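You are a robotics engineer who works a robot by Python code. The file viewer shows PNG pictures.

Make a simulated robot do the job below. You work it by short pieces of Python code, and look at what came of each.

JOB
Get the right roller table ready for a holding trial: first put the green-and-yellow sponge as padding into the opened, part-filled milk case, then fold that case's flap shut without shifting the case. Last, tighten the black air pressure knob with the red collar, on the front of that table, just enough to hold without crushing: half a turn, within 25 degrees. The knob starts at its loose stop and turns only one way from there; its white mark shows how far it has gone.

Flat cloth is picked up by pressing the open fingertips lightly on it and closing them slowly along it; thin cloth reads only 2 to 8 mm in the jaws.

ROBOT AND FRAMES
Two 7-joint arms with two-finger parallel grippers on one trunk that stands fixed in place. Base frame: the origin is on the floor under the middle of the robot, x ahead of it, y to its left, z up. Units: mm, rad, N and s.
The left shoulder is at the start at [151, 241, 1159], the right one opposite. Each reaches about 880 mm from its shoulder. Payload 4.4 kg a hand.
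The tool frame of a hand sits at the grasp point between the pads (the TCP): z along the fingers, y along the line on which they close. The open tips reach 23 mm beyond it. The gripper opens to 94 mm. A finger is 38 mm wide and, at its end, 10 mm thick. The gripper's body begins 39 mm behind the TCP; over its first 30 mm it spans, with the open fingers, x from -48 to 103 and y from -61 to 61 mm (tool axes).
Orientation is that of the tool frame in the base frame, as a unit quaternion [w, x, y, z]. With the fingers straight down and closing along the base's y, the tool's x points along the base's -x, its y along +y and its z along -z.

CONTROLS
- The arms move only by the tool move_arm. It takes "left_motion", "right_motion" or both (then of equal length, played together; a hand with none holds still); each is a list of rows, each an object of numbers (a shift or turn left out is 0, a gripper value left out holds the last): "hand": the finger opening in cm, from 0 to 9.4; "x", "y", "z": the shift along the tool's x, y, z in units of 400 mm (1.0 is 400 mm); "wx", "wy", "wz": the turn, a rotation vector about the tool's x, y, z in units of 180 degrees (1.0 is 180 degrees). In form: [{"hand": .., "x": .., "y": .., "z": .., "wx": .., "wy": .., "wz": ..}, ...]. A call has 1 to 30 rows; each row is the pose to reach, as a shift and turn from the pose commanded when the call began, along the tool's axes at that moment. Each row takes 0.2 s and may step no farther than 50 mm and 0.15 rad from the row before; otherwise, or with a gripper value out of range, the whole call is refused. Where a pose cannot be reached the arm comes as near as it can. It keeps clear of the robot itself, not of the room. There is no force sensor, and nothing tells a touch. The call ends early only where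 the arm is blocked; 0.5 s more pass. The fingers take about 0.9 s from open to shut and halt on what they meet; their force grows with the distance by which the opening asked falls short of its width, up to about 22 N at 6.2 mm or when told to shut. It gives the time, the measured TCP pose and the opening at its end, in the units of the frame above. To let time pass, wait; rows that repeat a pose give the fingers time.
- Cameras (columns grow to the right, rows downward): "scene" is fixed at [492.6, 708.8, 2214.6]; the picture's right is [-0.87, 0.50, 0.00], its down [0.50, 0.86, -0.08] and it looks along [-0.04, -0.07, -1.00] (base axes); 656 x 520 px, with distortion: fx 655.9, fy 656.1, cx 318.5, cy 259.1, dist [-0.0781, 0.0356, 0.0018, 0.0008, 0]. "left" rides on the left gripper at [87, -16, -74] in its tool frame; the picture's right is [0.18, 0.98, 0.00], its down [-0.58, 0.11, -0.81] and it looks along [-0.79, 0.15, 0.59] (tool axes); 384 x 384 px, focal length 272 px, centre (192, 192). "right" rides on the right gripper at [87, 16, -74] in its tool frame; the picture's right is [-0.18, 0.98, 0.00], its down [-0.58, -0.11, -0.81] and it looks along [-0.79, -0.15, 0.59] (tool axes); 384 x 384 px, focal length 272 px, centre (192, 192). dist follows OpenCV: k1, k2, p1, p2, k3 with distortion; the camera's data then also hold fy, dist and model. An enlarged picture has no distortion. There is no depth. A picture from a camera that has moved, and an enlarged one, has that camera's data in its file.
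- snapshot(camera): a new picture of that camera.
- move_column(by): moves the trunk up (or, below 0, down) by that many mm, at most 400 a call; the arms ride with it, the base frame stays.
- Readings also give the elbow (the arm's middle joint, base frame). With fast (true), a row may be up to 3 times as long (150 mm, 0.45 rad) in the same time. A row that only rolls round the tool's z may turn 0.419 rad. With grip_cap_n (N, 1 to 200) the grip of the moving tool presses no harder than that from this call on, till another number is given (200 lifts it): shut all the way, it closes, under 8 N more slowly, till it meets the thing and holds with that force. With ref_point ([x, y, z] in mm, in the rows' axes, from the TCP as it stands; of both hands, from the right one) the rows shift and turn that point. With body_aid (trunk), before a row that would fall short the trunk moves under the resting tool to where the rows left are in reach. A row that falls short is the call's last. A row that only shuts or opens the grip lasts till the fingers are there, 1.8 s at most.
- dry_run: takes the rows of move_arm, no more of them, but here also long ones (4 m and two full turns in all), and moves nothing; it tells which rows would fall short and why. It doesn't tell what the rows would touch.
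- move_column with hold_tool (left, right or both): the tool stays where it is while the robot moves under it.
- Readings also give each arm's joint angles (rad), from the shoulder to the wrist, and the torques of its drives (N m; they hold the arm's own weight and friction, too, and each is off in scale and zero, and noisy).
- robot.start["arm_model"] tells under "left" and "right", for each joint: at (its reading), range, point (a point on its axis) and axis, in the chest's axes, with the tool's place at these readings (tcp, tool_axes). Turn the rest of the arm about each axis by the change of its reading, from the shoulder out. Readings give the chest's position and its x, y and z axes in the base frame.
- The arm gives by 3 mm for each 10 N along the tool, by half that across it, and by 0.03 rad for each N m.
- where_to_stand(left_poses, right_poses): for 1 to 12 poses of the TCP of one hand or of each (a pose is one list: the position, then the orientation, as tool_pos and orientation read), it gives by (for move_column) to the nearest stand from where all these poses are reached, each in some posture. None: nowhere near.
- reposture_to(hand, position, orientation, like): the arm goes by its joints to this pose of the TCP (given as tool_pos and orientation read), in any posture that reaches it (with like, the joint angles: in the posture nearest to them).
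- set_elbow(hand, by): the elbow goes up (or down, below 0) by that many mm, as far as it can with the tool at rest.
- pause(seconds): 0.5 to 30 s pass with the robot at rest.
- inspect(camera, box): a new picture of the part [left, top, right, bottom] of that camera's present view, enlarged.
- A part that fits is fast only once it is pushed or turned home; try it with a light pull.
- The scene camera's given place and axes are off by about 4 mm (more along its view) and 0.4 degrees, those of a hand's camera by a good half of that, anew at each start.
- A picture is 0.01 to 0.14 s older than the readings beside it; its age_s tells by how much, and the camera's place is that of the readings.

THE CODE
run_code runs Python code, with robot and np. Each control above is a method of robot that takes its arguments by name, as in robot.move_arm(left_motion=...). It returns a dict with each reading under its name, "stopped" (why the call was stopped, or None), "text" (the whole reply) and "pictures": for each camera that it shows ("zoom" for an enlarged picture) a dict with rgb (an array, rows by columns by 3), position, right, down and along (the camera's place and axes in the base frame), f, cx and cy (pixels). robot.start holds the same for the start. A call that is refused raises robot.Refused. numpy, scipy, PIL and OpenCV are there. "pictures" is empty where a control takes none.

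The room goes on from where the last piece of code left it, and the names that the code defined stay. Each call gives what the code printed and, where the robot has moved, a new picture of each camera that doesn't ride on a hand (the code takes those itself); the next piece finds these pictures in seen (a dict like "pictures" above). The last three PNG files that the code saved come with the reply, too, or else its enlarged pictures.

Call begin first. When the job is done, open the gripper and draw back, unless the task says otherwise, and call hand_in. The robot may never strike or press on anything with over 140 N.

Request:
begin()

```text
The code runs in /workdir/runs/start0.
time_s: 0.0
left_tool_pos: [308.4, 340.6, 1432.7]
left_orientation: [0.0, -0.001, 1.0, -0.001]
left_gripper_width: 93.9
left_joint angles: [1.065, 2.501, 0.04, 1.89, -0.436, 2.011, -2.574]
left_joint torques: [0.29, 7.07, 3.95, -5.01, 0.02, 0.04, 0.03]
left_elbow: [49.5, 490.0, 1421.9]
right_tool_pos: [453.5, 73.8, 1428.8]
right_orientation: [0.0, -0.001, 1.0, 0.0]
right_gripper_width: 94.1
right_joint angles: [2.512, 0.62, -1.021, 1.408, -0.915, 2.011, -1.525]
right_joint torques: [18.57, 8.79, 7.15, -4.35, 0.05, 0.16, -0.06]
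right_elbow: [440.1, -232.4, 1427.0]
trunk travel left (down, up): [-168.0, 220.0]
chest position: [110.1, -0.5, 1160.8]
chest axes: [[0.9513, 0.0004, -0.3082], [-0.0004, 1.0, 0.0], [0.3082, 0.0001, 0.9513]]
at 0 s; pictures: scene
```

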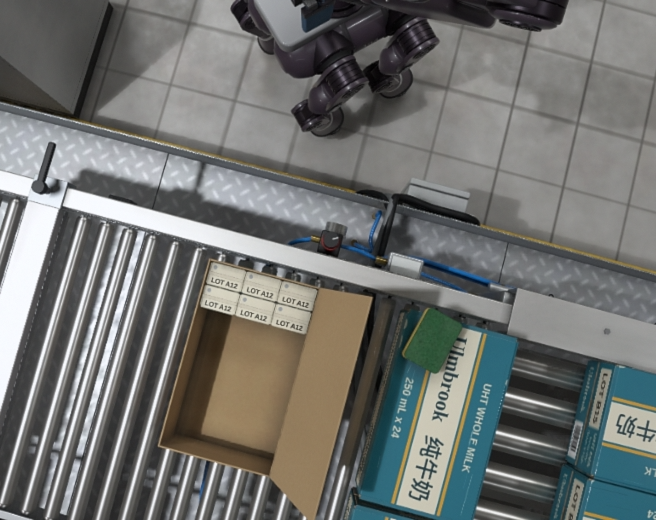

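```python
import json
print({k:(v if k!='pictures' else None) for k,v in robot.start.items() if k!='text'})
p=robot.start['pictures']['scene']
print({k:v for k,v in p.items() if k!='rgb'})
r=robot.inspect(camera='scene',box=[280,190,400,310])
r=robot.inspect(camera='scene',box=[140,240,420,520])
r=robot.inspect(camera='scene',box=[370,280,490,400])
```

```text
{'stopped': None, 'time_s': 0.0, 'left_tool_pos': [308.4, 340.6, 1432.7], 'left_orientation': [0.0, -0.001, 1.0, -0.001], 'left_gripper_width': 93.9, 'left_joint angles': [1.065, 2.501, 0.04, 1.89, -0.436, 2.011, -2.574], 'left_joint torques': [0.29, 7.07, 3.95, -5.01, 0.02, 0.04, 0.03], 'left_elbow': [49.5, 490.0, 1421.9], 'right_tool_pos': [453.5, 73.8, 1428.8], 'right_orientation': [0.0, -0.001, 1.0, 0.0], 'right_gripper_width': 94.1, 'right_joint angles': [2.512, 0.62, -1.021, 1.408, -0.915, 2.011, -1.525], 'right_joint torques': [18.57, 8.79, 7.15, -4.35, 0.05, 0.16, -0.06], 'right_elbow': [440.1, -232.4, 1427.0], 'trunk travel left (down, up)': [-168.0, 220.0], 'chest position': [110.1, -0.5, 1160.8], 'chest axes': [[0.9513, 0.0004, -0.3082], [-0.0004, 1.0, 0.0], [0.3082, 0.0001, 0.9513]], 'pictures': None, 'arm_model': {'left': {'at': [1.06413, 2.50036, 0.03997, 1.88949, -0.43668, 2.00992, -2.57349], 'range': [[-1.15192, 2.96706], [-0.40143, 2.56563], [-2.56563, 2.56563], [0.03491, 2.51327], [-2.86234, 2.86234], [-2.00713, 2.00713], [-3.00197, 3.00197]], 'point': [[20.0, 170.8, 0.0], [39.1, 241.5, 10.7], [-18.7, 318.7, 68.2], [-139.2, 489.9, 229.1], [-84.3, 454.0, 323.6], [55.5, 339.7, 474.0], [72.4, 339.7, 421.7]], 'axis': [[0.0, -0.9553, -0.2955], [0.4852, -0.2584, 0.8353], [0.5148, -0.6878, -0.5118], [0.7256, 0.6675, -0.1672], [-0.5949, 0.4864, -0.64], [0.5113, 0.8433, 0.1657], [-0.3085, 0.0002, 0.9512]],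 'slides': [False, False, False, False, False, False, False], 'tcp': [105.4, 339.7, 319.9], 'tool_axes': [[-0.9512, -0.0006, -0.3085], [-0.0005, 1.0, -0.0003], [0.3085, -0.0002, -0.9512]]}, 'right': {'at': [2.51118, 0.61959, -1.02067, 1.40813, -0.91508, 2.00992, -1.52542], 'range': [[-1.15192, 2.96706], [-0.40143, 2.56563], [-2.56563, 2.56563], [0.03491, 2.51327], [-2.86234, 2.86234], [-2.00713, 2.00713], [-3.00197, 3.00197]], 'point': [[20.0, -170.8, 0.0], [32.9, -233.1, 37.7], [95.7, -241.4, 130.5], [234.0, -231.2, 355.1], [234.0, -138.3, 422.9], [194.0, 74.1, 515.1], [210.9, 74.2, 462.8]], 'axis': [[0.0, -0.9553, 0.2955], [0.8078, -0.1742, -0.5631], [0.5596, -0.0735, 0.8255], [-0.7855, -0.3649, 0.4999], [-0.1703, 0.904, 0.3921], [-0.9506, -0.0459, -0.3072], [0.3075, 0.0004, -0.9516]], 'slides': [False, False, False, False, False, False, False], 'tcp': [243.8, 74.2, 360.9], 'tool_axes': [[-0.9516, -0.0005, -0.3075], [-0.0006, 1.0, 0.0002], [0.3075, 0.0004, -0.9516]]}}}
{'position': array([ 492.6,  708.8, 2214.6]), 'right': array([-0.867 ,  0.4983,  0.    ]), 'down': array([ 0.4968,  0.8645, -0.0767]), 'along': array([-0.0382, -0.0665, -0.9971]), 'f': 655.9, 'cx': 318.5, 'cy': 259.1, 'fy': 656.1, 'dist': array([-0.0781,  0.0356,  0.0018,  0.0008,  0.    ]), 'model': 'radial', 'age_s': 0.126}
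at 0 s; pictures: 002_zoom.png, 003_zoom.png, 004_zoom.png
```

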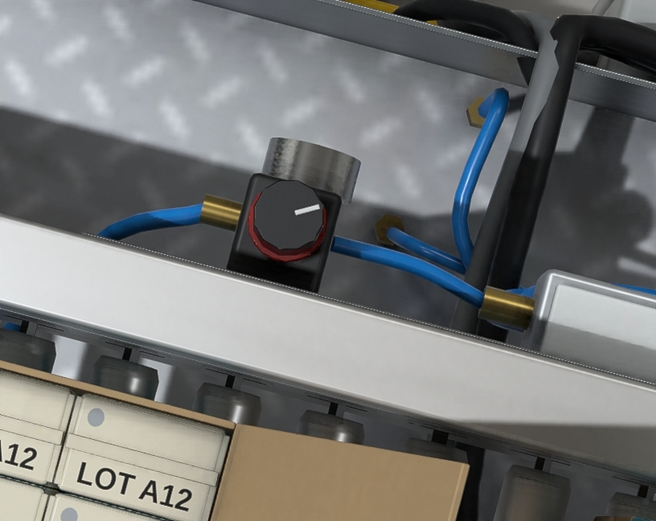

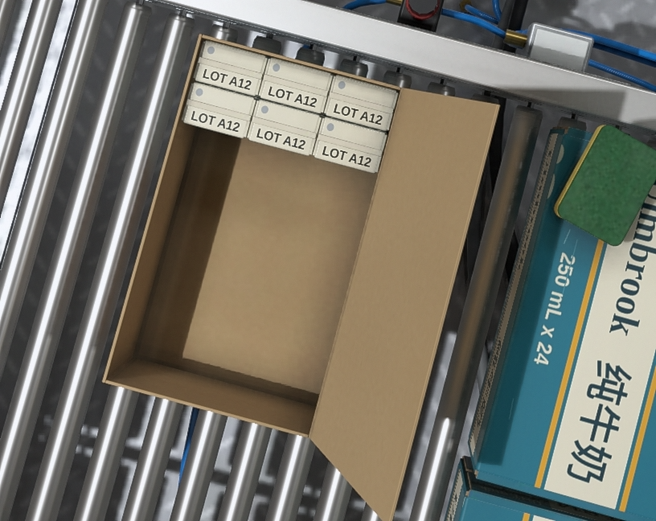

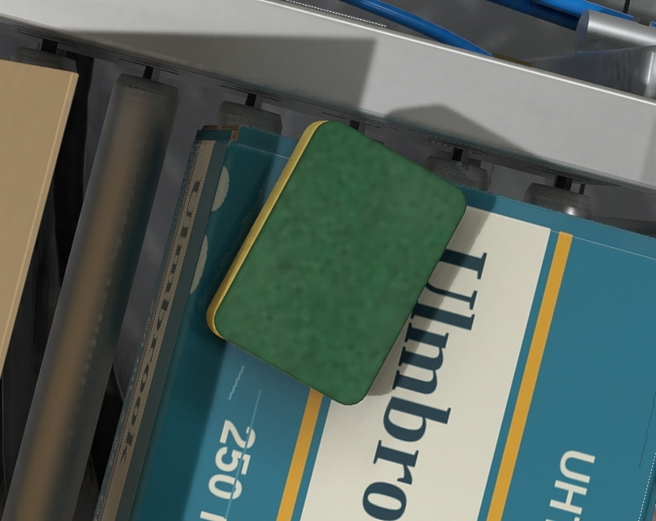

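```python
import cv2
from PIL import Image
from scipy.spatial.transform import Rotation as Rot, Slerp
np.set_printoptions(precision=3,suppress=True,linewidth=160)
def q2R(q): return Rot.from_quat([q[1],q[2],q[3],q[0]]).as_matrix()
def R2q(R):
    x,y,z,w=Rot.from_matrix(R).as_quat(); return [float(w),float(x),float(y),float(z)]
def ray(p,u,v):
    fy=p.get('fy',p['f'])
    if p.get('dist') is not None and np.any(np.array(p['dist'])!=0):
        K=np.array([[p['f'],0,p['cx']],[0,fy,p['cy']],[0,0,1.]])
        x,y=cv2.undistortPoints(np.array([[[u,v]]],float),K,np.array(p['dist'],float))[0,0]
    else: x,y=(u-p['cx'])/p['f'],(v-p['cy'])/fy
    d=np.array(p['right'])*x+np.array(p['down'])*y+np.array(p['along'])
    return np.array(p['position'],float),d/np.linalg.norm(d)
def atz(p,u,v,z):
    o,d=ray(p,u,v); return o+d*(z-o[2])/d[2]
def proj(p,X):
    X=np.array(X,float)-np.array(p['position'])
    x,y,z=X@p['right'],X@p['down'],X@p['along']
    x/=z;y/=z
    if p.get('dist') is not None:
        k1,k2,p1,p2,k3=p['dist']; r2=x*x+y*y; c=1+k1*r2+k2*r2*r2+k3*r2**3
        x,y=x*c+2*p1*x*y+p2*(r2+2*x*x), y*c+p1*(r2+2*y*y)+2*p2*x*y
    return np.array([p['cx']+p['f']*x,p['cy']+p.get('fy',p['f'])*y])
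def tri(obs):
    A=np.zeros((3,3));b=np.zeros(3);rs=[]
    for p,u,v in obs:
        o,d=ray(p,u,v);M=np.eye(3)-np.outer(d,d);A+=M;b+=M@o;rs.append((o,M))
    X=np.linalg.solve(A,b)
    return X,[round(float(np.linalg.norm(M@(X-o))),1) for o,M in rs]
def save(p,name,s=2):
    im=Image.fromarray(np.array(p['rgb']).astype(np.uint8))
    if s!=1: im=im.resize((int(im.width*s),int(im.height*s)),Image.LANCZOS)
    im.save(name)
def snap(c):
    return robot.snapshot(camera=c)['pictures'][c]
def zoom(c,box):
    return robot.inspect(camera=c,box=[int(b) for b in box])['pictures']['zoom']
S0=robot.start['pictures']['scene']
L0=snap('left');R0=snap('right')
save(L0,'l.png');save(R0,'r.png');save(S0,'s.png')
print({k:v for k,v in L0.items() if k!='rgb'})
for n,uv in dict(knob=(332,240),sponge=(433,340),c1=(209,260),c2=(160,445),c3=(272,476),c4=(315,287)).items():
    print(n,[atz(S0,*uv,z).round() for z in (800,900,1000,1100)])
```

```text
{'position': array([ 221.8,  322.2, 1507.2]), 'right': array([-0.186,  0.983, -0.   ]), 'down': array([0.581, 0.11 , 0.806]), 'along': array([ 0.792,  0.15 , -0.591]), 'f': 272.3, 'cx': 192.0, 'cy': 192.0, 'age_s': 0.129}
knob [array([392., 593., 800.]), array([399., 601., 900.]), array([ 407.,  609., 1000.]), array([ 414.,  618., 1100.])]
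sponge [array([312., 888., 800.]), array([325., 875., 900.]), array([ 337.,  863., 1000.]), array([ 350.,  850., 1100.])]
c1 [array([645., 498., 800.]), array([634., 513., 900.]), array([ 624.,  528., 1000.]), array([ 613.,  543., 1100.])]
c2 [array([931., 791., 800.]), array([900., 785., 900.]), array([ 869.,  779., 1000.]), array([ 838.,  773., 1100.])]
c3 [array([754., 966., 800.]), array([736., 947., 900.]), array([ 717.,  929., 1000.]), array([ 699.,  911., 1100.])]
c4 [array([475., 663., 800.]), array([476., 666., 900.]), array([ 477.,  669., 1000.]), array([ 479.,  673., 1100.])]
at 0 s; pictures: l.png, r.png, s.png
```

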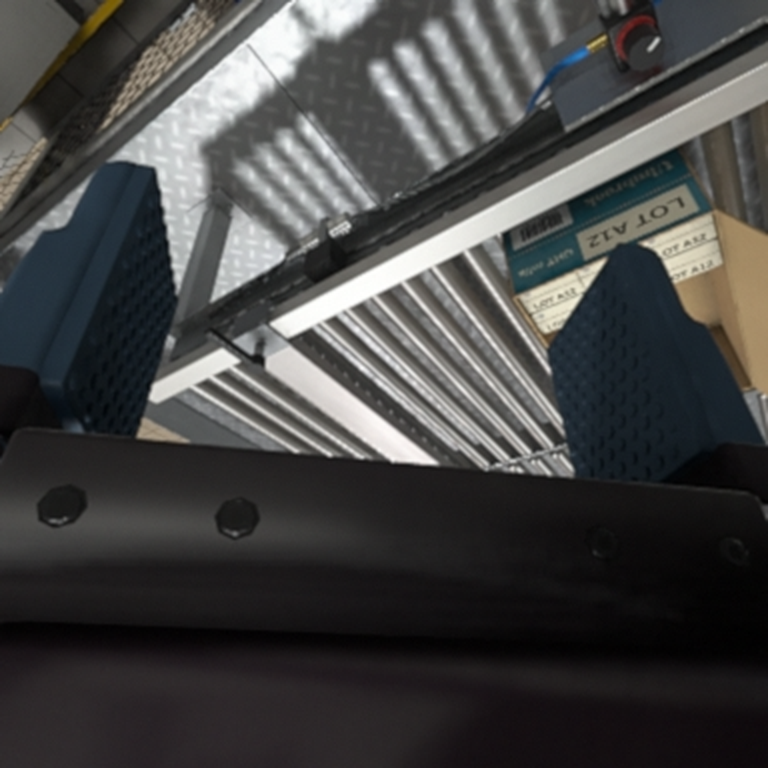

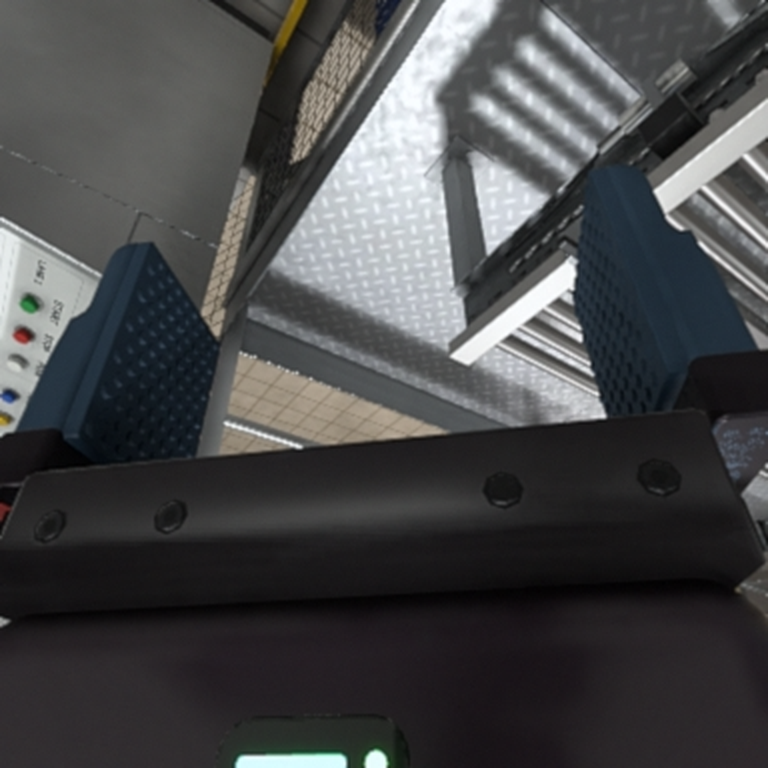

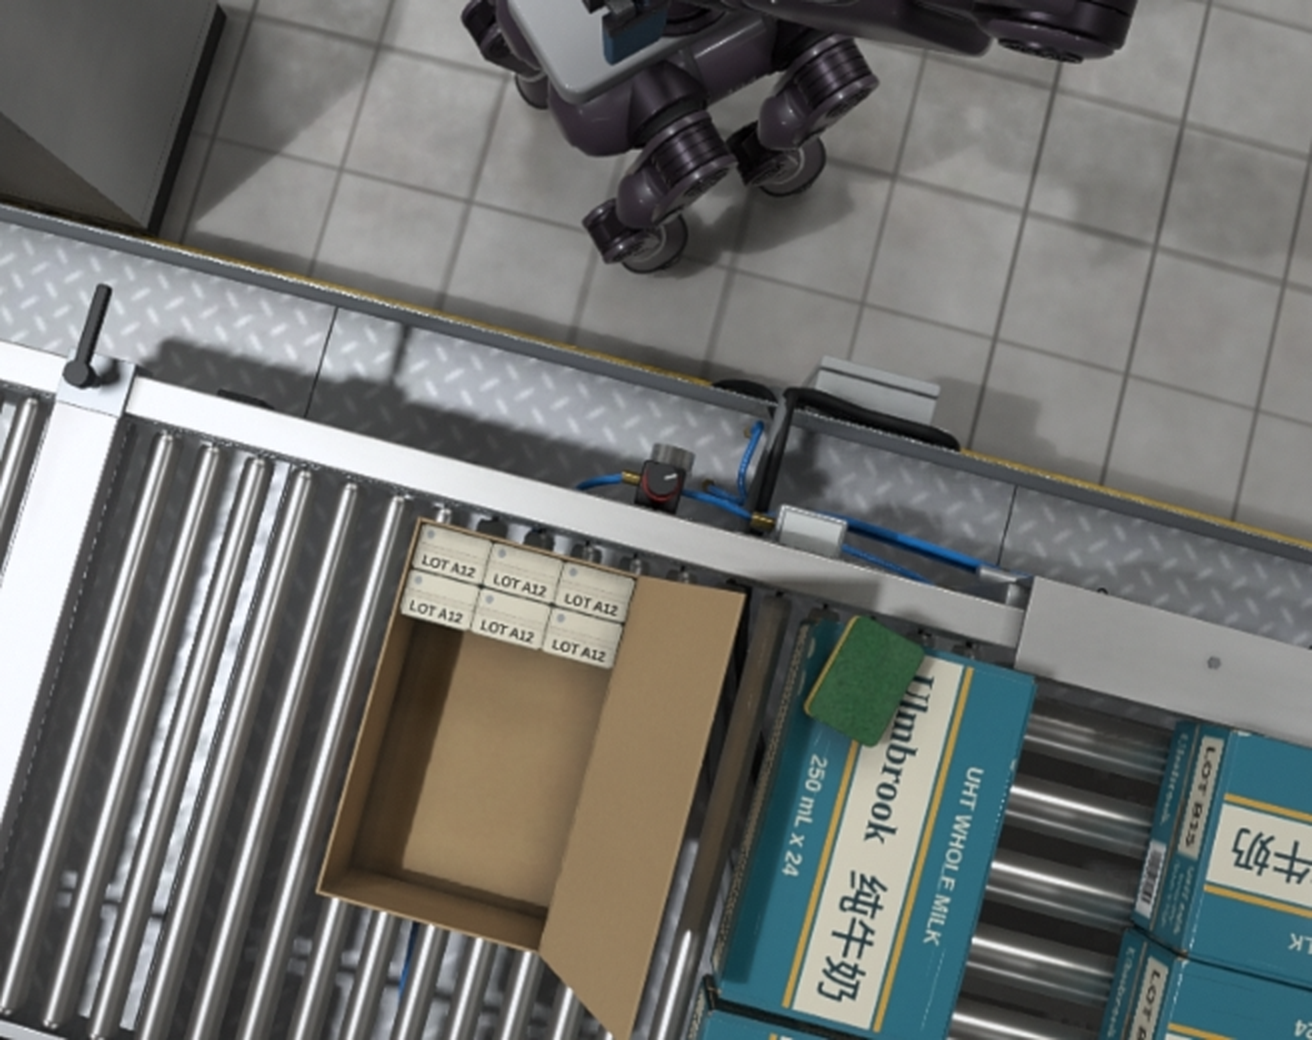

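```python
print('knob',tri([(S0,332.5,239.3),(L0,323,26)]))
print('c1',tri([(S0,209.5,259.7),(L0,257,148)]))
print('c4',tri([(S0,318.5,288.5),(L0,357.5,105)]))
print('lever',tri([(S0,39,187),(L0,129,180)]))
ZL=zoom('left',[256,0,384,128])
ZL2=zoom('left',[234,60,384,210])
```

```text
knob (array([400.803, 605.511, 953.653]), [1.1, 1.1])
c1 (array([ 613.398,  540.169, 1076.319]), [1.5, 1.5])
c4 (array([ 472.285,  678.859, 1080.001]), [2.7, 2.7])
lever (array([ 826.742,  259.721, 1039.673]), [1.3, 1.3])
at 0 s; pictures: 007_zoom.png, 008_zoom.png
```

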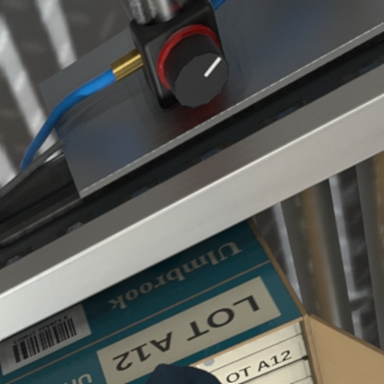

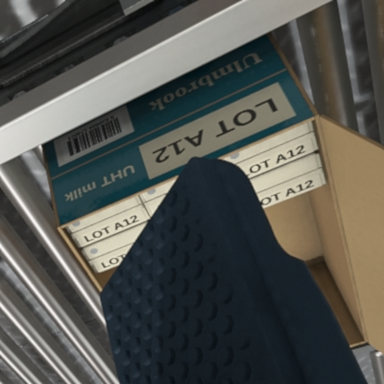

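```python
ZS=zoom('scene',[370,280,490,400])
ZC=zoom('scene',[140,240,420,520])
ZK=zoom('scene',[280,190,400,310])
print({k:v for k,v in ZS.items() if k!='rgb'})
zc=1078
C=[atz(ZC,*uv,zc) for uv in [(200,34),(103,380),(309,436),(399,88)]]
for c in C: print(c)
w=(C[1]-C[0])+(C[2]-C[3]); w/=np.linalg.norm(w); print('w',w,np.degrees(np.arctan2(w[1],w[0])))
uu=(C[3]-C[0])+(C[2]-C[1]); uu/=np.linalg.norm(uu); print('u',uu,np.degrees(np.arctan2(uu[1],uu[0])))
# table frame: a = inward, b = along the rail (to robot's left), z up
th=np.radians(45.3)
A=np.array([np.cos(th),np.sin(th),0]);B=np.array([-np.sin(th),np.cos(th),0]);Z=np.array([0,0,1.])
TM=np.array([A,B,Z]).T
def T(X): return TM.T@np.array(X,float)
def W(a,b,z): return TM@np.array([a,b,z],float)
for c in C: print(T(c))
print('knob',T([400.8,605.5,953.7]))
for z in (1200,1230,1250,1270): print('flap',z,T(atz(ZC,499,104,z)),T(atz(ZC,390,520,z)))
for z in (1100,1110,1120): print('sponge',z,[T(atz(ZS,*uv,z)).round() for uv in [(326,113),(473,192),(355,413),(209,331)]])
for z in (960,980,1000,1020): print('rail',z,[T(atz(ZK,*uv,z)).round() for uv in [(0,216),(656,379),(0,305),(656,471)]])
```

```text
{'position': array([ 492.6,  708.8, 2214.6]), 'right': array([-0.867,  0.498,  0.   ]), 'down': array([ 0.497,  0.865, -0.077]), 'along': array([-0.038, -0.067, -0.997]), 'f': 2825.2, 'cx': -155.1, 'cy': -89.9, 'age_s': 0.126}
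[ 612.946  537.267 1078.   ]
[ 847.658  773.467 1078.   ]
[ 707.125  912.794 1078.   ]
[ 474.942  675.578 1078.   ]
w [ 0.702  0.712 -0.   ] 45.39733780342015
u [-0.708  0.706  0.   ] 135.09258899881854
[ 813.032  -57.771 1078.   ]
[1146.018  -58.462 1078.   ]
[1146.201  139.431 1078.   ]
[ 814.272  137.61  1078.   ]
knob [712.31  141.017 953.7  ]
flap 1200 [ 809.632  223.625 1200.   ] [1162.501  222.248 1200.   ]
flap 1230 [ 810.835  221.402 1230.   ] [1153.27   220.065 1230.   ]
flap 1250 [ 811.637  219.919 1250.   ] [1147.116  218.61  1250.   ]
flap 1270 [ 812.439  218.437 1270.   ] [1140.962  217.155 1270.   ]
sponge 1100 [array([ 796.,  330., 1100.]), array([ 812.,  393., 1100.]), array([ 907.,  369., 1100.]), array([ 891.,  306., 1100.])]
sponge 1110 [array([ 797.,  328., 1110.]), array([ 812.,  391., 1110.]), array([ 906.,  367., 1110.]), array([ 890.,  305., 1110.])]
sponge 1120 [array([ 797.,  327., 1120.]), array([ 812.,  389., 1120.]), array([ 906.,  365., 1120.]), array([ 890.,  304., 1120.])]
rail 960 [array([747.,  14., 960.]), array([743., 313., 960.]), array([786.,  24., 960.]), array([783., 323., 960.])]
rail 980 [array([749.,  16., 980.]), array([745., 310., 980.]), array([787.,  26., 980.]), array([784., 320., 980.])]
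rail 1000 [array([ 751.,   18., 1000.]), array([ 747.,  307., 1000.]), array([ 788.,   28., 1000.]), array([ 785.,  317., 1000.])]
rail 1020 [array([ 752.,   20., 1020.]), array([ 748.,  305., 1020.]), array([ 789.,   30., 1020.]), array([ 786.,  314., 1020.])]
at 0 s; pictures: 009_zoom.png, 010_zoom.png, 011_zoom.png
```

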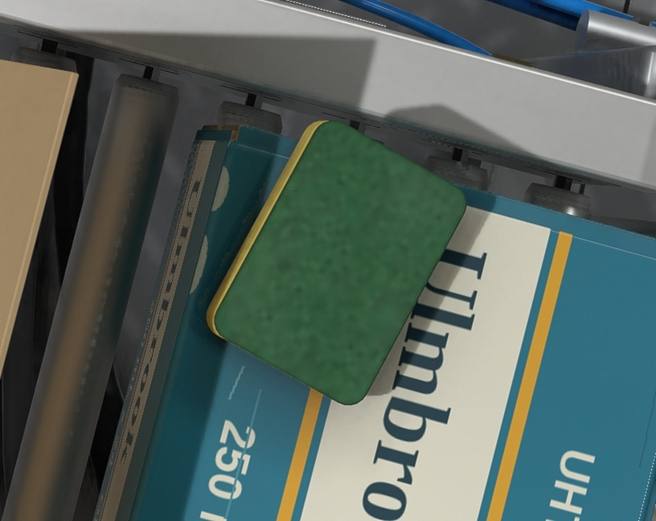

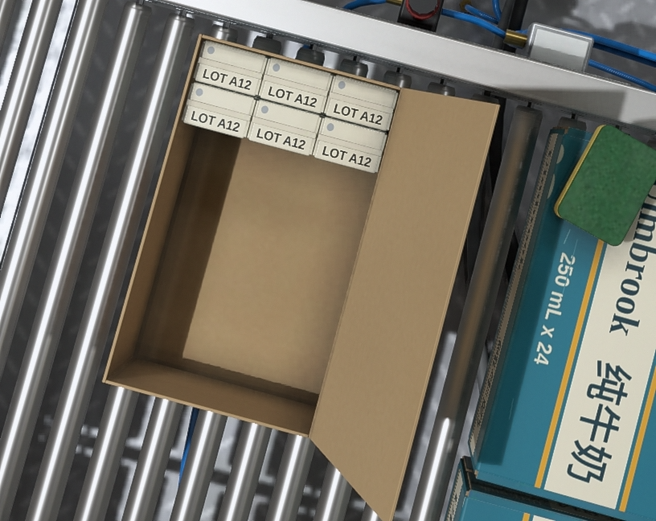

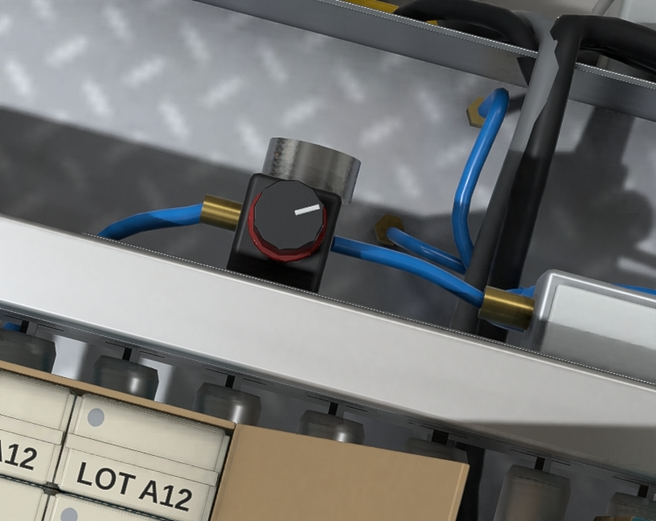

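```python
def Rdown(yaw):
    # fingers down; yaw (deg, in table frame): direction that -x of the tool points to, from A toward B
    return Rot.from_euler('z',th+np.radians(yaw)).as_matrix()@np.array([[-1,0,0],[0,1,0],[0,0,-1.]])
last=dict(robot.start)
CMD={h:[np.array(last[h+'_tool_pos'],float),q2R(last[h+'_orientation'])] for h in('left','right')}
def sync(h,r=None):
    r=r or last
    CMD[h]=[np.array(r[h+'_tool_pos'],float),q2R(r[h+'_orientation'])]
def rel(p0,R0,p,R,hand=None):
    d=R0.T@(p-p0)/400.; rv=Rot.from_matrix(R0.T@R).as_rotvec()/np.pi
    row=dict(x=float(d[0]),y=float(d[1]),z=float(d[2]),wx=float(rv[0]),wy=float(rv[1]),wz=float(rv[2]))
    if hand is not None: row['hand']=float(hand)
    return row
def interp(p0,R0,p1,R1,step=35.,astep=0.11):
    rv=Rot.from_matrix(R0.T@R1).as_rotvec()
    n=max(1,int(np.ceil(max(np.linalg.norm(p1-p0)/step,np.linalg.norm(rv)/astep))))
    return [(p0+(p1-p0)*i/n,R0@Rot.from_rotvec(rv*i/n).as_matrix()) for i in range(1,n+1)]
def report(h,r):
    p=np.array(r[h+'_tool_pos']);R=q2R(r[h+'_orientation'])
    e=Rot.from_matrix(CMD[h][1].T@R).as_rotvec()
    print(f"t={r['time_s']} stop={r['stopped']} T={T(p).round(1)} err={T(p-CMD[h][0]).round(1)} rerr={np.degrees(e).round(1)} w={r[h+'_gripper_width']}")
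    print('   q',r[h+'_joint angles'],'elbow',T(r[h+'_elbow']).round(),'tq',r[h+'_joint torques'])
def play(h,poses,hand=None,**kw):
    global last
    for i in range(0,len(poses),30):
        ch=poses[i:i+30];p0,R0=CMD[h]
        rows=[rel(p0,R0,p,R,hand) for p,R in ch]
        r=robot.move_arm(**{h+'_motion':rows},**kw);last=r
        CMD[h]=[np.array(ch[-1][0]),np.array(ch[-1][1])]
        report(h,r)
        if r['stopped']:
            print(r['text']); sync(h,r); return r
    return r
def go(h,p,R=None,hand=None,step=35.,astep=0.11,**kw):
    p0,R0=CMD[h]
    return play(h,interp(p0,R0,np.array(p,float),R0 if R is None else R,step,astep),hand,**kw)
def grip(h,cm,n=1,**kw):
    global last
    r=robot.move_arm(**{h+'_motion':[dict(hand=float(cm))]*n},**kw);last=r;report(h,r);return r
def dry(h,poses):
    p0,R0=CMD[h]
    r=robot.dry_run(**{h+'_motion':[rel(p0,R0,np.array(p,float),R) for p,R in poses]})
    print(r['text']);return r
print(T(CMD['left'][0]),T(CMD['right'][0]), T([151,241,1159]))
r=dry('left',[(W(700,330,1340),Rdown(-14.3)),(W(851,348,1250),Rdown(-14.3)),(W(851,348,1098),Rdown(-14.3)),(W(851,348,1200),Rdown(-14.3)),(W(700,330,1200),Rdown(-14.3)),(W(700,40,1200),Rdown(0)),(W(1020,40,1200),Rdown(0)),(W(1020,40,975),Rdown(0))])
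print(r.keys())
```

```text
[ 459.025   20.366 1432.7  ] [ 371.446 -270.437 1428.8  ] [ 277.515   62.187 1159.   ]
left hand would fall short: row 1, 2, 3, 4, 5, 7, 8 (row 1: joint 2, 6 at its end (1 is at the shoulder); short by 336.0 mm and 0.454 rad; the last pose is in reach with the trunk moved by -50.0 mm; with body_aid the robot looks for a place from which the rows are in reach)
dict_keys(['stopped', 'text', 'left hand would fall short', 'pictures'])
at 0 s; pictures: scene
```

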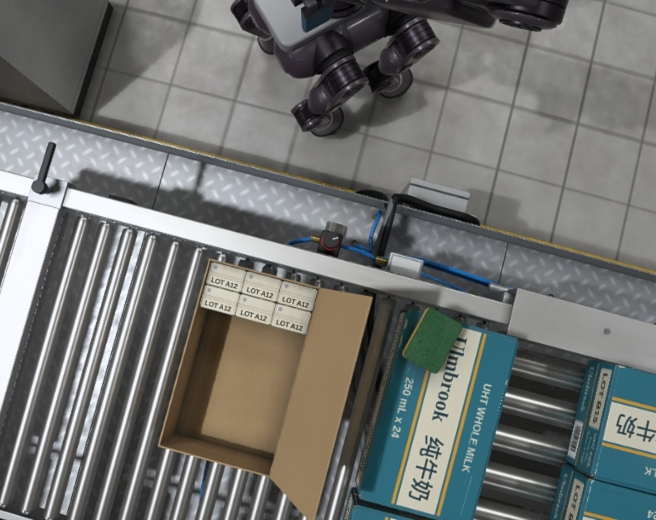

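```python
from scipy.optimize import least_squares
AM=robot.start['arm_model']
def chest(r=None):
    r=r or last
    return np.array(r['chest position'],float),np.array(r['chest axes'],float).T
def fk(h,q,ch=None,full=False):
    m=AM[h];R=np.eye(3);t=np.zeros(3);pts=[]
    for i in range(7):
        ax=np.array(m['axis'][i]);ax=ax/np.linalg.norm(ax);pt=np.array(m['point'][i])
        pts.append(R@pt+t)
        Ri=Rot.from_rotvec(ax*(q[i]-m['at'][i])).as_matrix()
        t=R@(pt-Ri@pt)+t;R=R@Ri
    p=R@np.array(m['tcp'])+t;Rt=R@np.array(m['tool_axes']).T
    cp,cR=ch or chest()
    if full: return cR@p+cp,cR@Rt,[cR@x+cp for x in pts]
    return cR@p+cp,cR@Rt
print(fk('left',last['left_joint angles'],full=True))
def ik(h,p,R,q0,ch=None,wq=2.,mar=0.05):
    rg=np.array(AM[h]['range']);lo,hi=rg[:,0]+mar,rg[:,1]-mar
    q0=np.clip(np.array(q0,float),lo+1e-4,hi-1e-4)
    def f(q):
        pp,RR=fk(h,q,ch)
        return np.r_[pp-p,300*Rot.from_matrix(R.T@RR).as_rotvec(),wq*(q-q0)]
    s=least_squares(f,q0,bounds=(lo,hi),max_nfev=60)
    return s.x,np.linalg.norm(s.fun[:3]),np.linalg.norm(s.fun[3:6])/300
def pose7(p,R): return [float(x) for x in p]+R2q(R)
P={'view':(W(700,330,1300),Rdown(-14.3)),'pre':(W(851,348,1200),Rdown(-14.3)),'grasp':(W(851,348,1098),Rdown(-14.3)),'overflap':(W(851,200,1340),Rdown(0)),'above':(W(1000,40,1150),Rdown(0)),'in':(W(1000,40,975),Rdown(0)),'knob0':(W(712,141,960),Rdown(0))}
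for k,(p,R) in P.items():
    print(k,robot.where_to_stand(left_poses=[pose7(p,R)])['text'])
print(robot.where_to_stand(left_poses=[pose7(*v) for v in P.values()])['text'])
```

```text
(array([ 308.318,  339.141, 1432.71 ]), array([[-1.   , -0.   , -0.   ],
       [-0.   ,  1.   ,  0.001],
       [ 0.   ,  0.001, -1.   ]]), [array([ 129.058,  170.308, 1154.636]), array([ 150.511,  241.012, 1158.941]), array([ 113.131,  318.161, 1231.446]), array([  47.801,  489.244, 1421.649]), array([ 129.116,  453.32 , 1494.656]), array([ 308.434,  339.011, 1594.685]), array([ 308.361,  339.055, 1539.723])])
view by: 100.0
pre by: 0.0
grasp by: 0.0
overflap by: 200.0
above by: None
in by: -100.0
knob0 by: 0.0
by: None
at 0 s; pictures: scene
```

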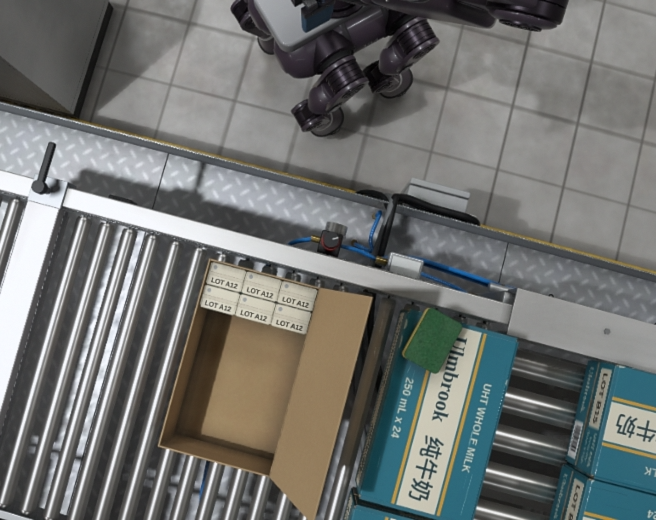

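```python
CH={0:chest(robot.start)}
def col(by,**kw):
    global last
    r=robot.move_column(by=by,**kw);last=r;print(r['text'])
    for h in('left','right'):
        if kw.get('hold_tool') not in (h,'both'): sync(h,r)
    return r
r=col(100);CH[100]=chest()
p,R,pts=fk('left',last['left_joint angles'],full=True)
print(np.linalg.norm(pts[3]-pts[1]),np.linalg.norm(pts[5]-pts[3]),np.linalg.norm(p-pts[5]))
print('bricks',T(atz(ZC,183,123,1072)),T(atz(ZC,378,172,1072)))
```

```text
time_s: 1.8
left_tool_pos: [312.3, 341.1, 1530.8]
left_orientation: [0.001, -0.001, 1.0, -0.001]
left_gripper_width: 93.9
left_joint angles: [0.36, 2.318, 0.497, 1.777, -0.571, 2.005, -2.491]
left_joint torques: [8.19, 10.72, 5.5, -4.72, 0.13, 0.13, 0.03]
left_elbow: [59.1, 507.1, 1523.3]
right_tool_pos: [455.7, 74.2, 1526.6]
right_orientation: [-0.003, 0.0, 1.0, -0.002]
right_gripper_width: 94.1
right_joint angles: [2.267, 0.546, -1.077, 1.229, -0.984, 2.016, -1.735]
right_joint torques: [20.5, 10.84, 8.06, -3.44, 0.2, 0.18, -0.16]
right_elbow: [379.0, -218.0, 1523.4]
trunk travel left (down, up): [-268.0, 120.0]
chest position: [50.5, -0.0, 1257.7]
chest axes: [[0.9974, -0.0001, -0.072], [0.0001, 1.0, -0.0002], [0.072, 0.0002, 0.9974]]
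375.75596039174445 347.0470776487624 161.97709112030304
bricks [ 898.422  -51.76  1072.   ] [ 895.799  138.663 1072.   ]
at 2 s; pictures: scene
```

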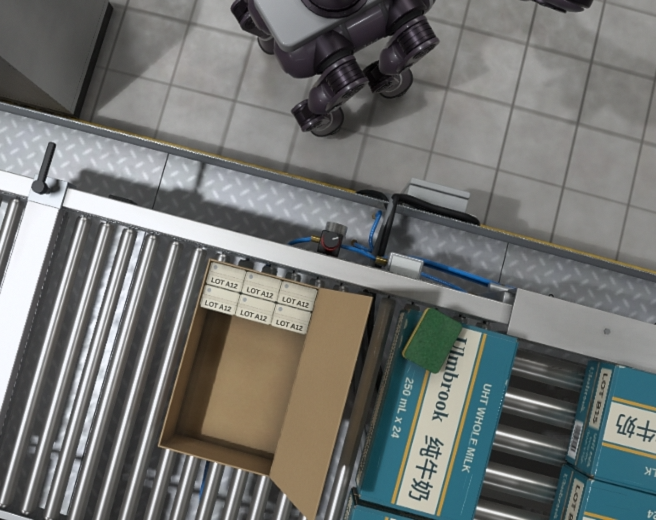

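```python
def chest_at(c):
    x=np.polyval(np.polyfit([0,100],[110.1,50.5],1),c); z=1160.8+c*0.969; pit=np.radians(17.95-0.138*c)
    return np.array([x,0,z]),Rot.from_euler('y',pit).as_matrix()
def Rt(yaw,ta=0,tb=0):
    # ta: fingers lean toward +A, tb: fingers lean toward +B (deg)
    return Rot.from_rotvec(np.radians(-ta*B+tb*A)).as_matrix()@Rdown(yaw)
print(T(Rt(0,20,0)[:,2]),T(Rt(0,0,20)[:,2]))
rng=np.random.default_rng(0)
def multi(h,p,R,ch,n=14):
    rg=np.array(AM[h]['range']);out=[]
    for i in range(n):
        q0=rng.uniform(rg[:,0],rg[:,1])
        q,e,ea=ik(h,p,R,q0,ch,wq=0.3)
        if e<1 and ea<0.01:
            el=T(fk(h,q,ch,True)[2][3]);out.append((q,el))
    out.sort(key=lambda x:-x[1][2])
    return out
import time;t0=time.time()
for name,p,R,c in [('grasp',W(851,348,1105),Rt(-14.3),0),('graspF',W(851,348,1105),Rt(165.7),0),('inF',W(965,40,975),Rt(180),0),('in',W(1020,40,975),Rt(0,10),-50)]:
    print(name)
    for q,el in multi('left',p,R,chest_at(c)): print('  ',q.round(2),el.round())
print(time.time()-t0)
```

```text
[ 0.342  0.    -0.94 ] [ 0.     0.342 -0.94 ]
grasp
   [2.65 1.38 2.14 1.06 0.39 1.18 2.22] [ 585.  153. 1373.]
   [-0.44  2.4  -0.98  1.04 -2.81 -1.22 -0.84] [ 566.  171. 1357.]
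   [ 0.29  2.23 -1.05  1.07  2.74 -1.23 -0.47] [ 527.  261. 1355.]
   [ 2.44  1.31  2.08  1.07 -2.47 -1.25 -1.06] [ 605.  119. 1352.]
   [ 2.41  1.3   2.07  1.07 -2.44 -1.26 -1.07] [ 607.  116. 1349.]
   [-0.76  2.5  -1.06  1.03 -2.41 -1.32 -1.01] [ 590.  128. 1329.]
   [ 1.46  2.15 -1.61  1.09  2.1  -1.44 -0.23] [ 506.  327. 1297.]
   [ 1.84  1.15  1.82  1.08 -1.73 -1.64 -1.29] [ 649.   67. 1238.]
   [-0.17  1.48  0.97  1.05  1.25 -1.96 -0.15] [ 526.  351. 1146.]
graspF
   [ 2.18  1.23  1.98  1.08  1.    1.39 -1.19] [ 627.   86. 1312.]
   [ 2.13  1.22  1.96  1.08  1.05  1.42 -1.21] [ 631.   82. 1303.]
   [ 1.61  2.15 -1.69  1.09 -1.11  1.47 -0.22] [ 505.  332. 1289.]
   [ 1.71  2.15 -1.75  1.09 -1.15  1.49 -0.2 ] [ 505.  335. 1282.]
   [ 1.88  1.16  1.84  1.08  1.36  1.6  -1.28] [ 647.   68. 1248.]
   [-0.91  1.64  1.12  1.02 -1.36  1.62 -0.13] [ 505.  357. 1242.]
   [ 1.61  1.11  1.69  1.09 -1.45 -1.83  1.85] [ 654.   74. 1183.]
   [ 1.6   1.11  1.69  1.09 -1.44 -1.83  1.85] [ 654.   75. 1182.]
   [ 1.46  1.11  1.61  1.09  1.88  1.95 -1.26] [ 653.   88. 1149.]
   [-0.16  1.48  0.96  1.05 -1.89  1.96 -0.15] [ 526.  351. 1146.]
inF
   [ 1.68  1.48 -1.86  0.81 -1.    1.28  0.38] [ 643.  139. 1219.]
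   [ 1.85  0.81  2.23  0.81  1.23  1.37 -0.37] [ 637.  -56. 1197.]
   [ 1.32  1.47 -1.18  0.81 -1.37  1.44  0.44] [ 641.  158. 1176.]
   [ 1.18  1.43 -0.87  0.81  1.6  -1.52 -2.69] [ 640.  162. 1154.]
   [ 1.7   0.73  1.91  0.81 -1.53 -1.54  2.74] [ 634.  -65. 1150.]
   [ 1.68  0.73  1.86  0.81  1.67  1.56 -0.4 ] [ 634.  -65. 1143.]
   [ 1.44  0.71  1.4   0.81 -0.92 -1.79  2.83] [ 632.  -39. 1079.]
   [ 1.3   0.76  1.12  0.81 -0.56 -1.9   2.95] [ 632.   -7. 1052.]
in
   [ 2.12  1.49 -2.38  0.76 -0.79  1.12 -2.87] [ 659.  103. 1209.]
   [ 1.96  1.54 -2.03  0.77  2.13 -1.19  0.33] [ 659.  120. 1191.]
   [ 1.9   1.55 -1.92  0.77  2.07 -1.21  0.34] [ 659.  124. 1186.]
   [ 1.64  1.56 -1.43  0.77  1.83 -1.31  0.38] [ 660.  137. 1160.]
   [ 1.8   0.83  1.73  0.77 -1.34 -1.5  -0.4 ] [ 663.  -67. 1107.]
   [1.76 0.83 1.66 0.77 1.89 1.54 2.75] [ 663.  -64. 1097.]
   [1.73 0.82 1.61 0.77 1.96 1.57 2.76] [ 663.  -62. 1089.]
   [ 1.16  1.35 -0.2   0.75  1.05 -1.63  0.34] [ 662.  129. 1072.]
   [ 1.16  1.34 -0.18  0.75 -2.11  1.64 -2.81] [ 662.  128. 1070.]
   [ 1.23  1.07  0.51  0.75  0.26 -1.81  0.1 ] [ 664.   66. 1023.]
4.344600200653076
at 2 s; pictures: none, as the robot has not moved
```

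```python
def lineB(obs):
    # a line along B seen in two pictures -> (a,z)
    M=[];y=[]
    for p,u,v in obs:
        o,d=ray(p,u,v);o=T(o);d=T(d);n=np.array([d[2],-d[0]]);n/=np.linalg.norm(n);M.append(n);y.append(n@o[[0,2]])
    return np.linalg.lstsq(np.array(M),np.array(y),rcond=None)[0]
print('fence',lineB([(S0,300,173),(L0,50,68)]))
print('rail front top',lineB([(ZK,328,296),(L0,300,64)]),'rail back top',lineB([(ZK,328,388),(L0,300,78)]))
print('right',T(last['right_tool_pos']))
q0=np.array(last['left_joint angles'])
pW,RW=W(620,330,1340),Rt(165.7)
q1,e,ea=ik('left',pW,RW,[1.3,2.3,-1.3,1.3,-1.1,1.7,-0.3]);print(q1,e,ea)
for s in np.linspace(0,1,9):
    p,R,pts=fk('left',q0+(q1-q0)*s,full=True);print(round(s,2),T(p).round(),T(R[:,2]).round(2),T(R[:,0]).round(2),T(pts[3]).round())
```

```text
fence [527.886 571.521]
rail front top [746.078 976.31 ] rail back top [784.412 965.578]
right [ 373.278 -271.719 1526.6  ]
[ 1.573  2.516 -1.316  1.785 -1.2    1.865  0.214] 0.04703387224421472 7.592314652270755e-05
0.0 [ 461.   17. 1531.] [ 0. -0. -1.] [-0.7   0.71 -0.  ] [ 405.  314. 1523.]
0.12 [ 491.   40. 1526.] [ 0.05  0.01 -1.  ] [-0.95  0.3  -0.05] [ 390.  330. 1522.]
0.25 [ 519.   73. 1520.] [ 0.09  0.01 -1.  ] [-0.98 -0.17 -0.1 ] [ 374.  347. 1516.]
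0.38 [ 546.  112. 1510.] [ 0.12  0.02 -0.99] [-0.79 -0.61 -0.11] [ 360.  365. 1506.]
0.5 [ 569.  158. 1494.] [ 0.13  0.03 -0.99] [-0.42 -0.9  -0.08] [ 346.  384. 1492.]
0.62 [ 588.  205. 1470.] [ 0.12  0.03 -0.99] [ 0.02 -1.   -0.03] [ 334.  403. 1473.]
0.75 [ 603.  253. 1436.] [ 0.09  0.03 -1.  ] [ 0.46 -0.89  0.02] [ 325.  421. 1450.]
0.88 [ 613.  295. 1393.] [ 0.05  0.02 -1.  ] [ 0.79 -0.62  0.03] [ 318.  437. 1422.]
1.0 [ 620.  330. 1340.] [-0.  0. -1.] [ 0.97 -0.25 -0.  ] [ 314.  450. 1391.]
at 2 s; pictures: none, as the robot has not moved
```

```python
def repo(h,p,R,like=None):
    global last
    kw={} if like is None else dict(like=[float(x) for x in like])
    r=robot.reposture_to(hand=h,position=[float(x) for x in p],orientation=R2q(R),**kw);last=r
    CMD[h]=[np.array(p,float),np.array(R)];report(h,r)
    if r['stopped']: print(r['text']);sync(h,r)
    return r
pW=W(640,330,1320)
q1,e,ea=ik('left',pW,RW,[1.57,2.4,-1.4,1.7,-1.2,1.8,0.2]);print(q1,e,ea)
r=repo('left',pW,RW,q1);print(r['text'])
L1=snap('left');save(L1,'l.png')
```

```text
[ 1.572  2.483 -1.377  1.757 -1.223  1.808  0.197] 0.0015297108829724641 3.1105901382546485e-06
t=6.2 stop=None T=[ 640.4  330.8 1320.3] err=[0.4 0.8 0.3] rerr=[-0.3  0.  -0.1] w=93.9
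   q [1.501, 2.484, -1.36, 1.756, -1.19, 1.765, 0.188] elbow [ 322.  442. 1402.] tq [-3.29, 2.06, 9.3, -1.56, -0.06, -0.08, 0.0]
time_s: 6.2
left_tool_pos: [215.3, 687.9, 1320.3]
left_orientation: [0.002, 0.963, 0.268, 0.001]
left_gripper_width: 93.9
left_joint angles: [1.501, 2.484, -1.36, 1.756, -1.19, 1.765, 0.188]
left_joint torques: [-3.29, 2.06, 9.3, -1.56, -0.06, -0.08, 0.0]
left_elbow: [-88.0, 539.6, 1401.8]
right_tool_pos: [452.8, 74.4, 1530.1]
right_orientation: [0.0, -0.001, 1.0, -0.001]
right_gripper_width: 94.1
right_joint angles: [2.265, 0.546, -1.079, 1.232, -0.984, 2.014, -1.735]
right_joint torques: [19.81, 10.45, 7.77, -2.8, 0.02, 0.28, -0.11]
right_elbow: [379.0, -221.9, 1532.2]
trunk travel left (down, up): [-268.0, 120.0]
chest position: [47.5, -0.4, 1258.9]
chest axes: [[0.9977, 0.0, -0.0677], [0.0, 1.0, 0.0001], [0.0677, -0.0001, 0.9977]]
at 6 s; pictures: scene, l.png
```

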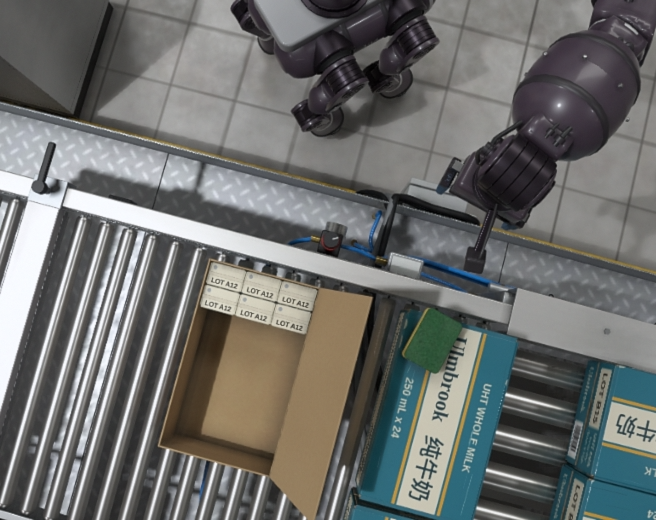

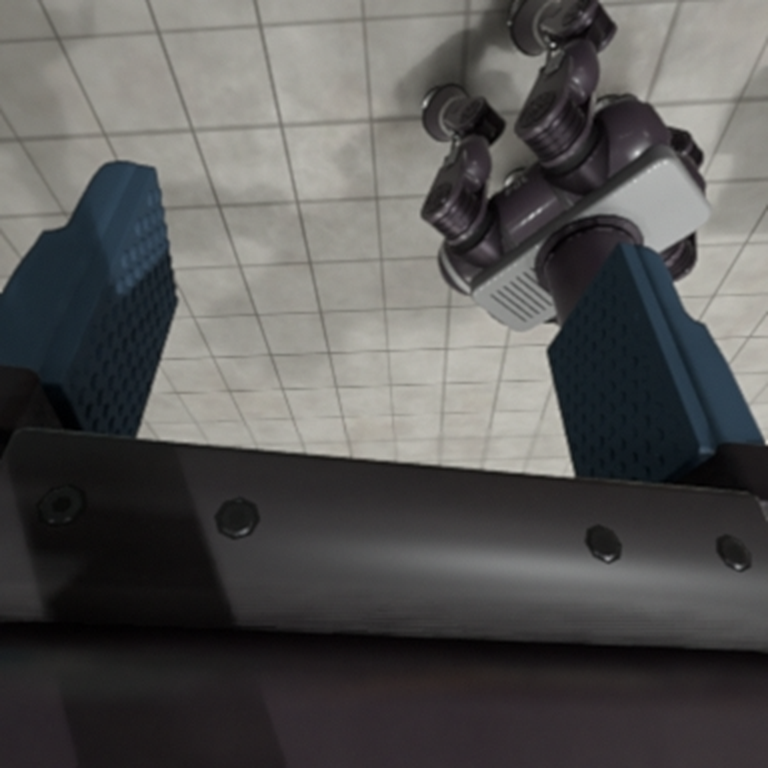

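```python
ZG=zoom('scene',[420,20,656,280])
p,R=CMD['left']
_,_,pts=fk('left',last['left_joint angles'],full=True)
im=np.array(ZG['rgb']).astype(np.uint8).copy()
for X in [p,p+R@[87,-16,-74],p+R@[0,61,-50],p+R@[0,-61,-50],p+R@[-48,0,-50],p+R@[103,-16,-60]]+pts[3:]:
    u,v=proj(ZG,X);cv2.circle(im,(int(u),int(v)),3,(0,255,0),-1)
Image.fromarray(im).resize((1312,1040),Image.LANCZOS).save('g.png');print(ZG['f'])
```

```text
1279.3
at 6 s; pictures: g.png
```

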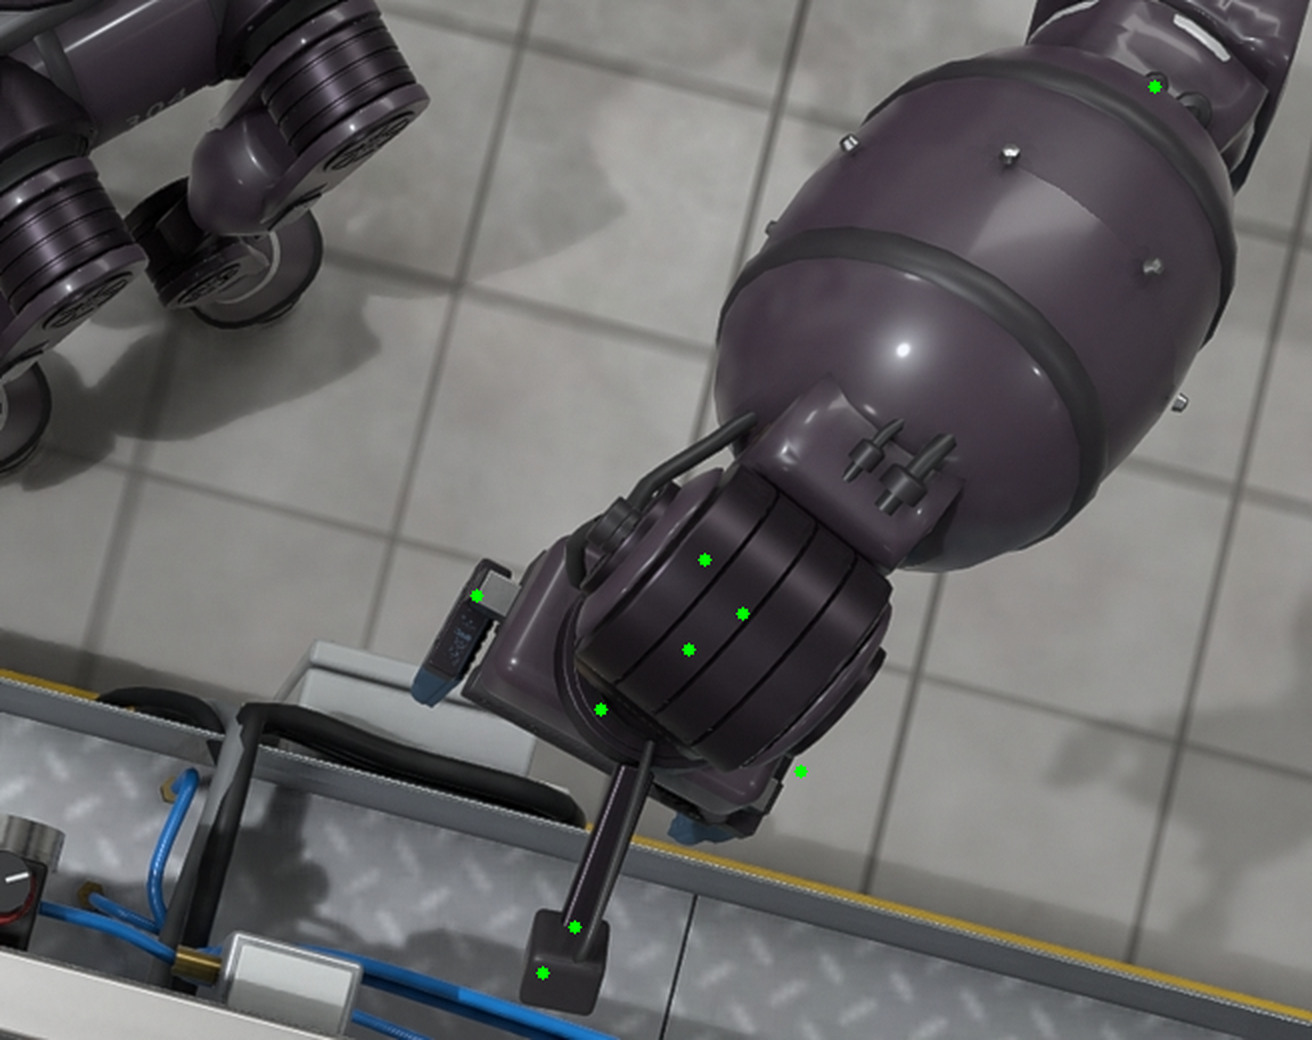

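```python
r=dry('left',[(W(760,350,1290),RW),(W(885,350,1215),RW)])
go('left',W(760,350,1290));go('left',W(885,350,1215))
L2=snap('left');save(L2,'l.png')
```

```text
every row is in reach
t=7.5 stop=None T=[ 760.3  348.7 1289.7] err=[ 0.3 -1.3 -0.3] rerr=[-0.3 -0.2  0. ] w=93.9
   q [1.461, 2.197, -1.461, 1.318, -1.243, 1.691, -0.005] elbow [ 423.  405. 1402.] tq [3.43, 4.75, 9.55, -1.42, -0.07, -0.06, 0.05]
t=8.9 stop=None T=[ 883.5  350.2 1214.1] err=[-1.5  0.2 -0.9] rerr=[-0.3 -0.2 -0.1] w=93.9
   q [1.337, 1.77, -1.593, 0.654, -1.124, 1.578, -0.3] elbow [ 540.  303. 1361.] tq [12.71, 9.85, 5.61, -2.22, -0.06, -0.05, 0.04]
at 9 s; pictures: scene, l.png
```

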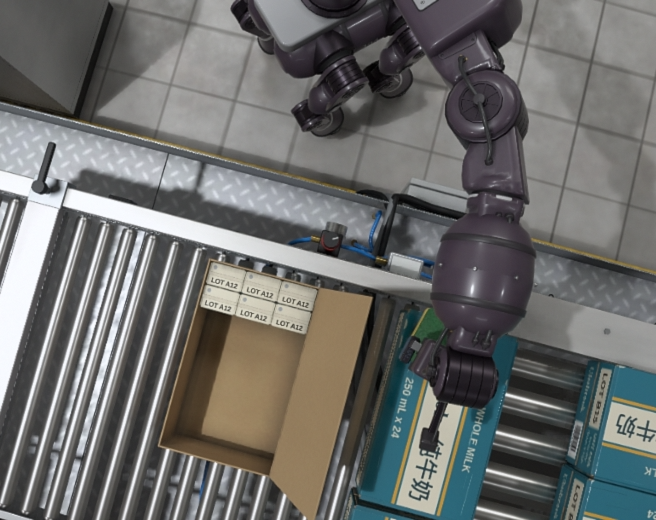

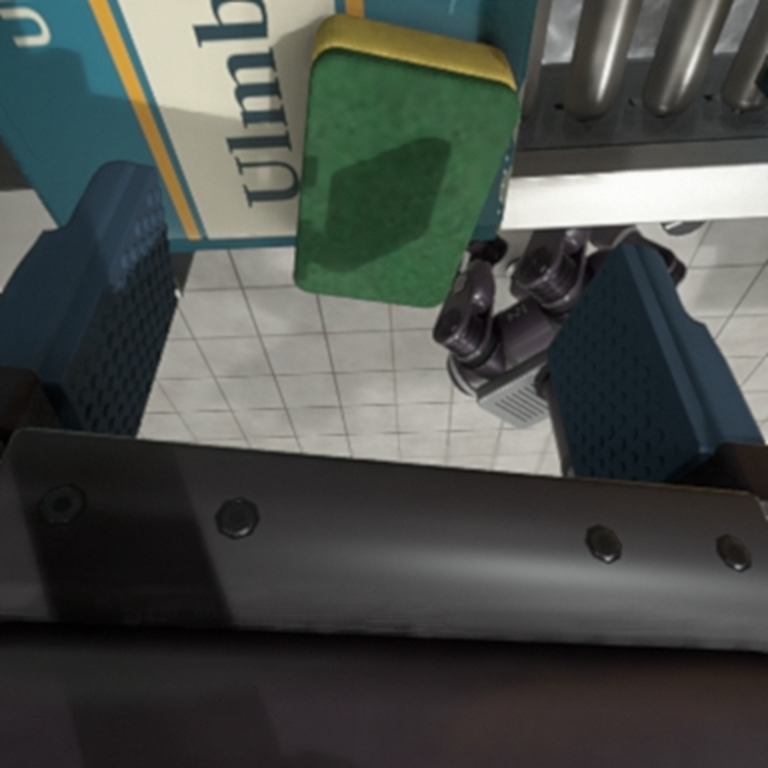

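```python
pairs=[((326,113),(440,311)),((473,192),(293,290)),((355,413),(312,46)),((209,331),(522,88))]
Sx=[]
for a_,b_ in pairs:
    X,e=tri([(ZS,*a_),(L2,b_[0]/2,b_[1]/2)]);print(T(X),e);Sx.append(T(X))
print(np.mean(Sx,0))
for a_,b_ in [((566,234),(196,238)),((486,253),(250,205)),((549,228),(205,238))]:
    X,e=tri([(ZS,*a_),(L2,b_[0]/2,b_[1]/2)]);print('case top',T(X),e)
for z in (1100,1105,1110):print(z,[T(atz(L2,b_[0]/2,b_[1]/2,z)).round(1) for a_,b_ in pairs])
ZL=zoom('left',[120,0,290,170])
```

```text
[ 797.17   327.802 1122.638] [1.5, 1.5]
[ 812.524  389.676 1121.548] [1.1, 1.1]
[ 905.555  365.596 1123.647] [1.0, 1.0]
[ 889.088  304.886 1119.808] [1.5, 1.5]
[ 851.084  346.99  1121.91 ]
case top [ 818.259  435.403 1091.46 ] [0.7, 0.7]
case top [ 833.507  406.801 1091.295] [0.9, 0.9]
case top [ 818.049  429.763 1091.69 ] [2.2, 2.2]
1100 [array([ 772.8,  327.3, 1100. ]), array([ 791.9,  396.9, 1100. ]), array([ 896. ,  369.9, 1100. ]), array([ 878.5,  301.7, 1100. ])]
1105 [array([ 778. ,  327.7, 1105. ]), array([ 796.7,  395.5, 1105. ]), array([ 898. ,  369.2, 1105. ]), array([ 880.9,  302.8, 1105. ])]
1110 [array([ 783.3,  328.2, 1110. ]), array([ 801.4,  394.1, 1110. ]), array([ 900. ,  368.5, 1110. ]), array([ 883.4,  303.9, 1110. ])]
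at 9 s; pictures: 034_zoom.png
```

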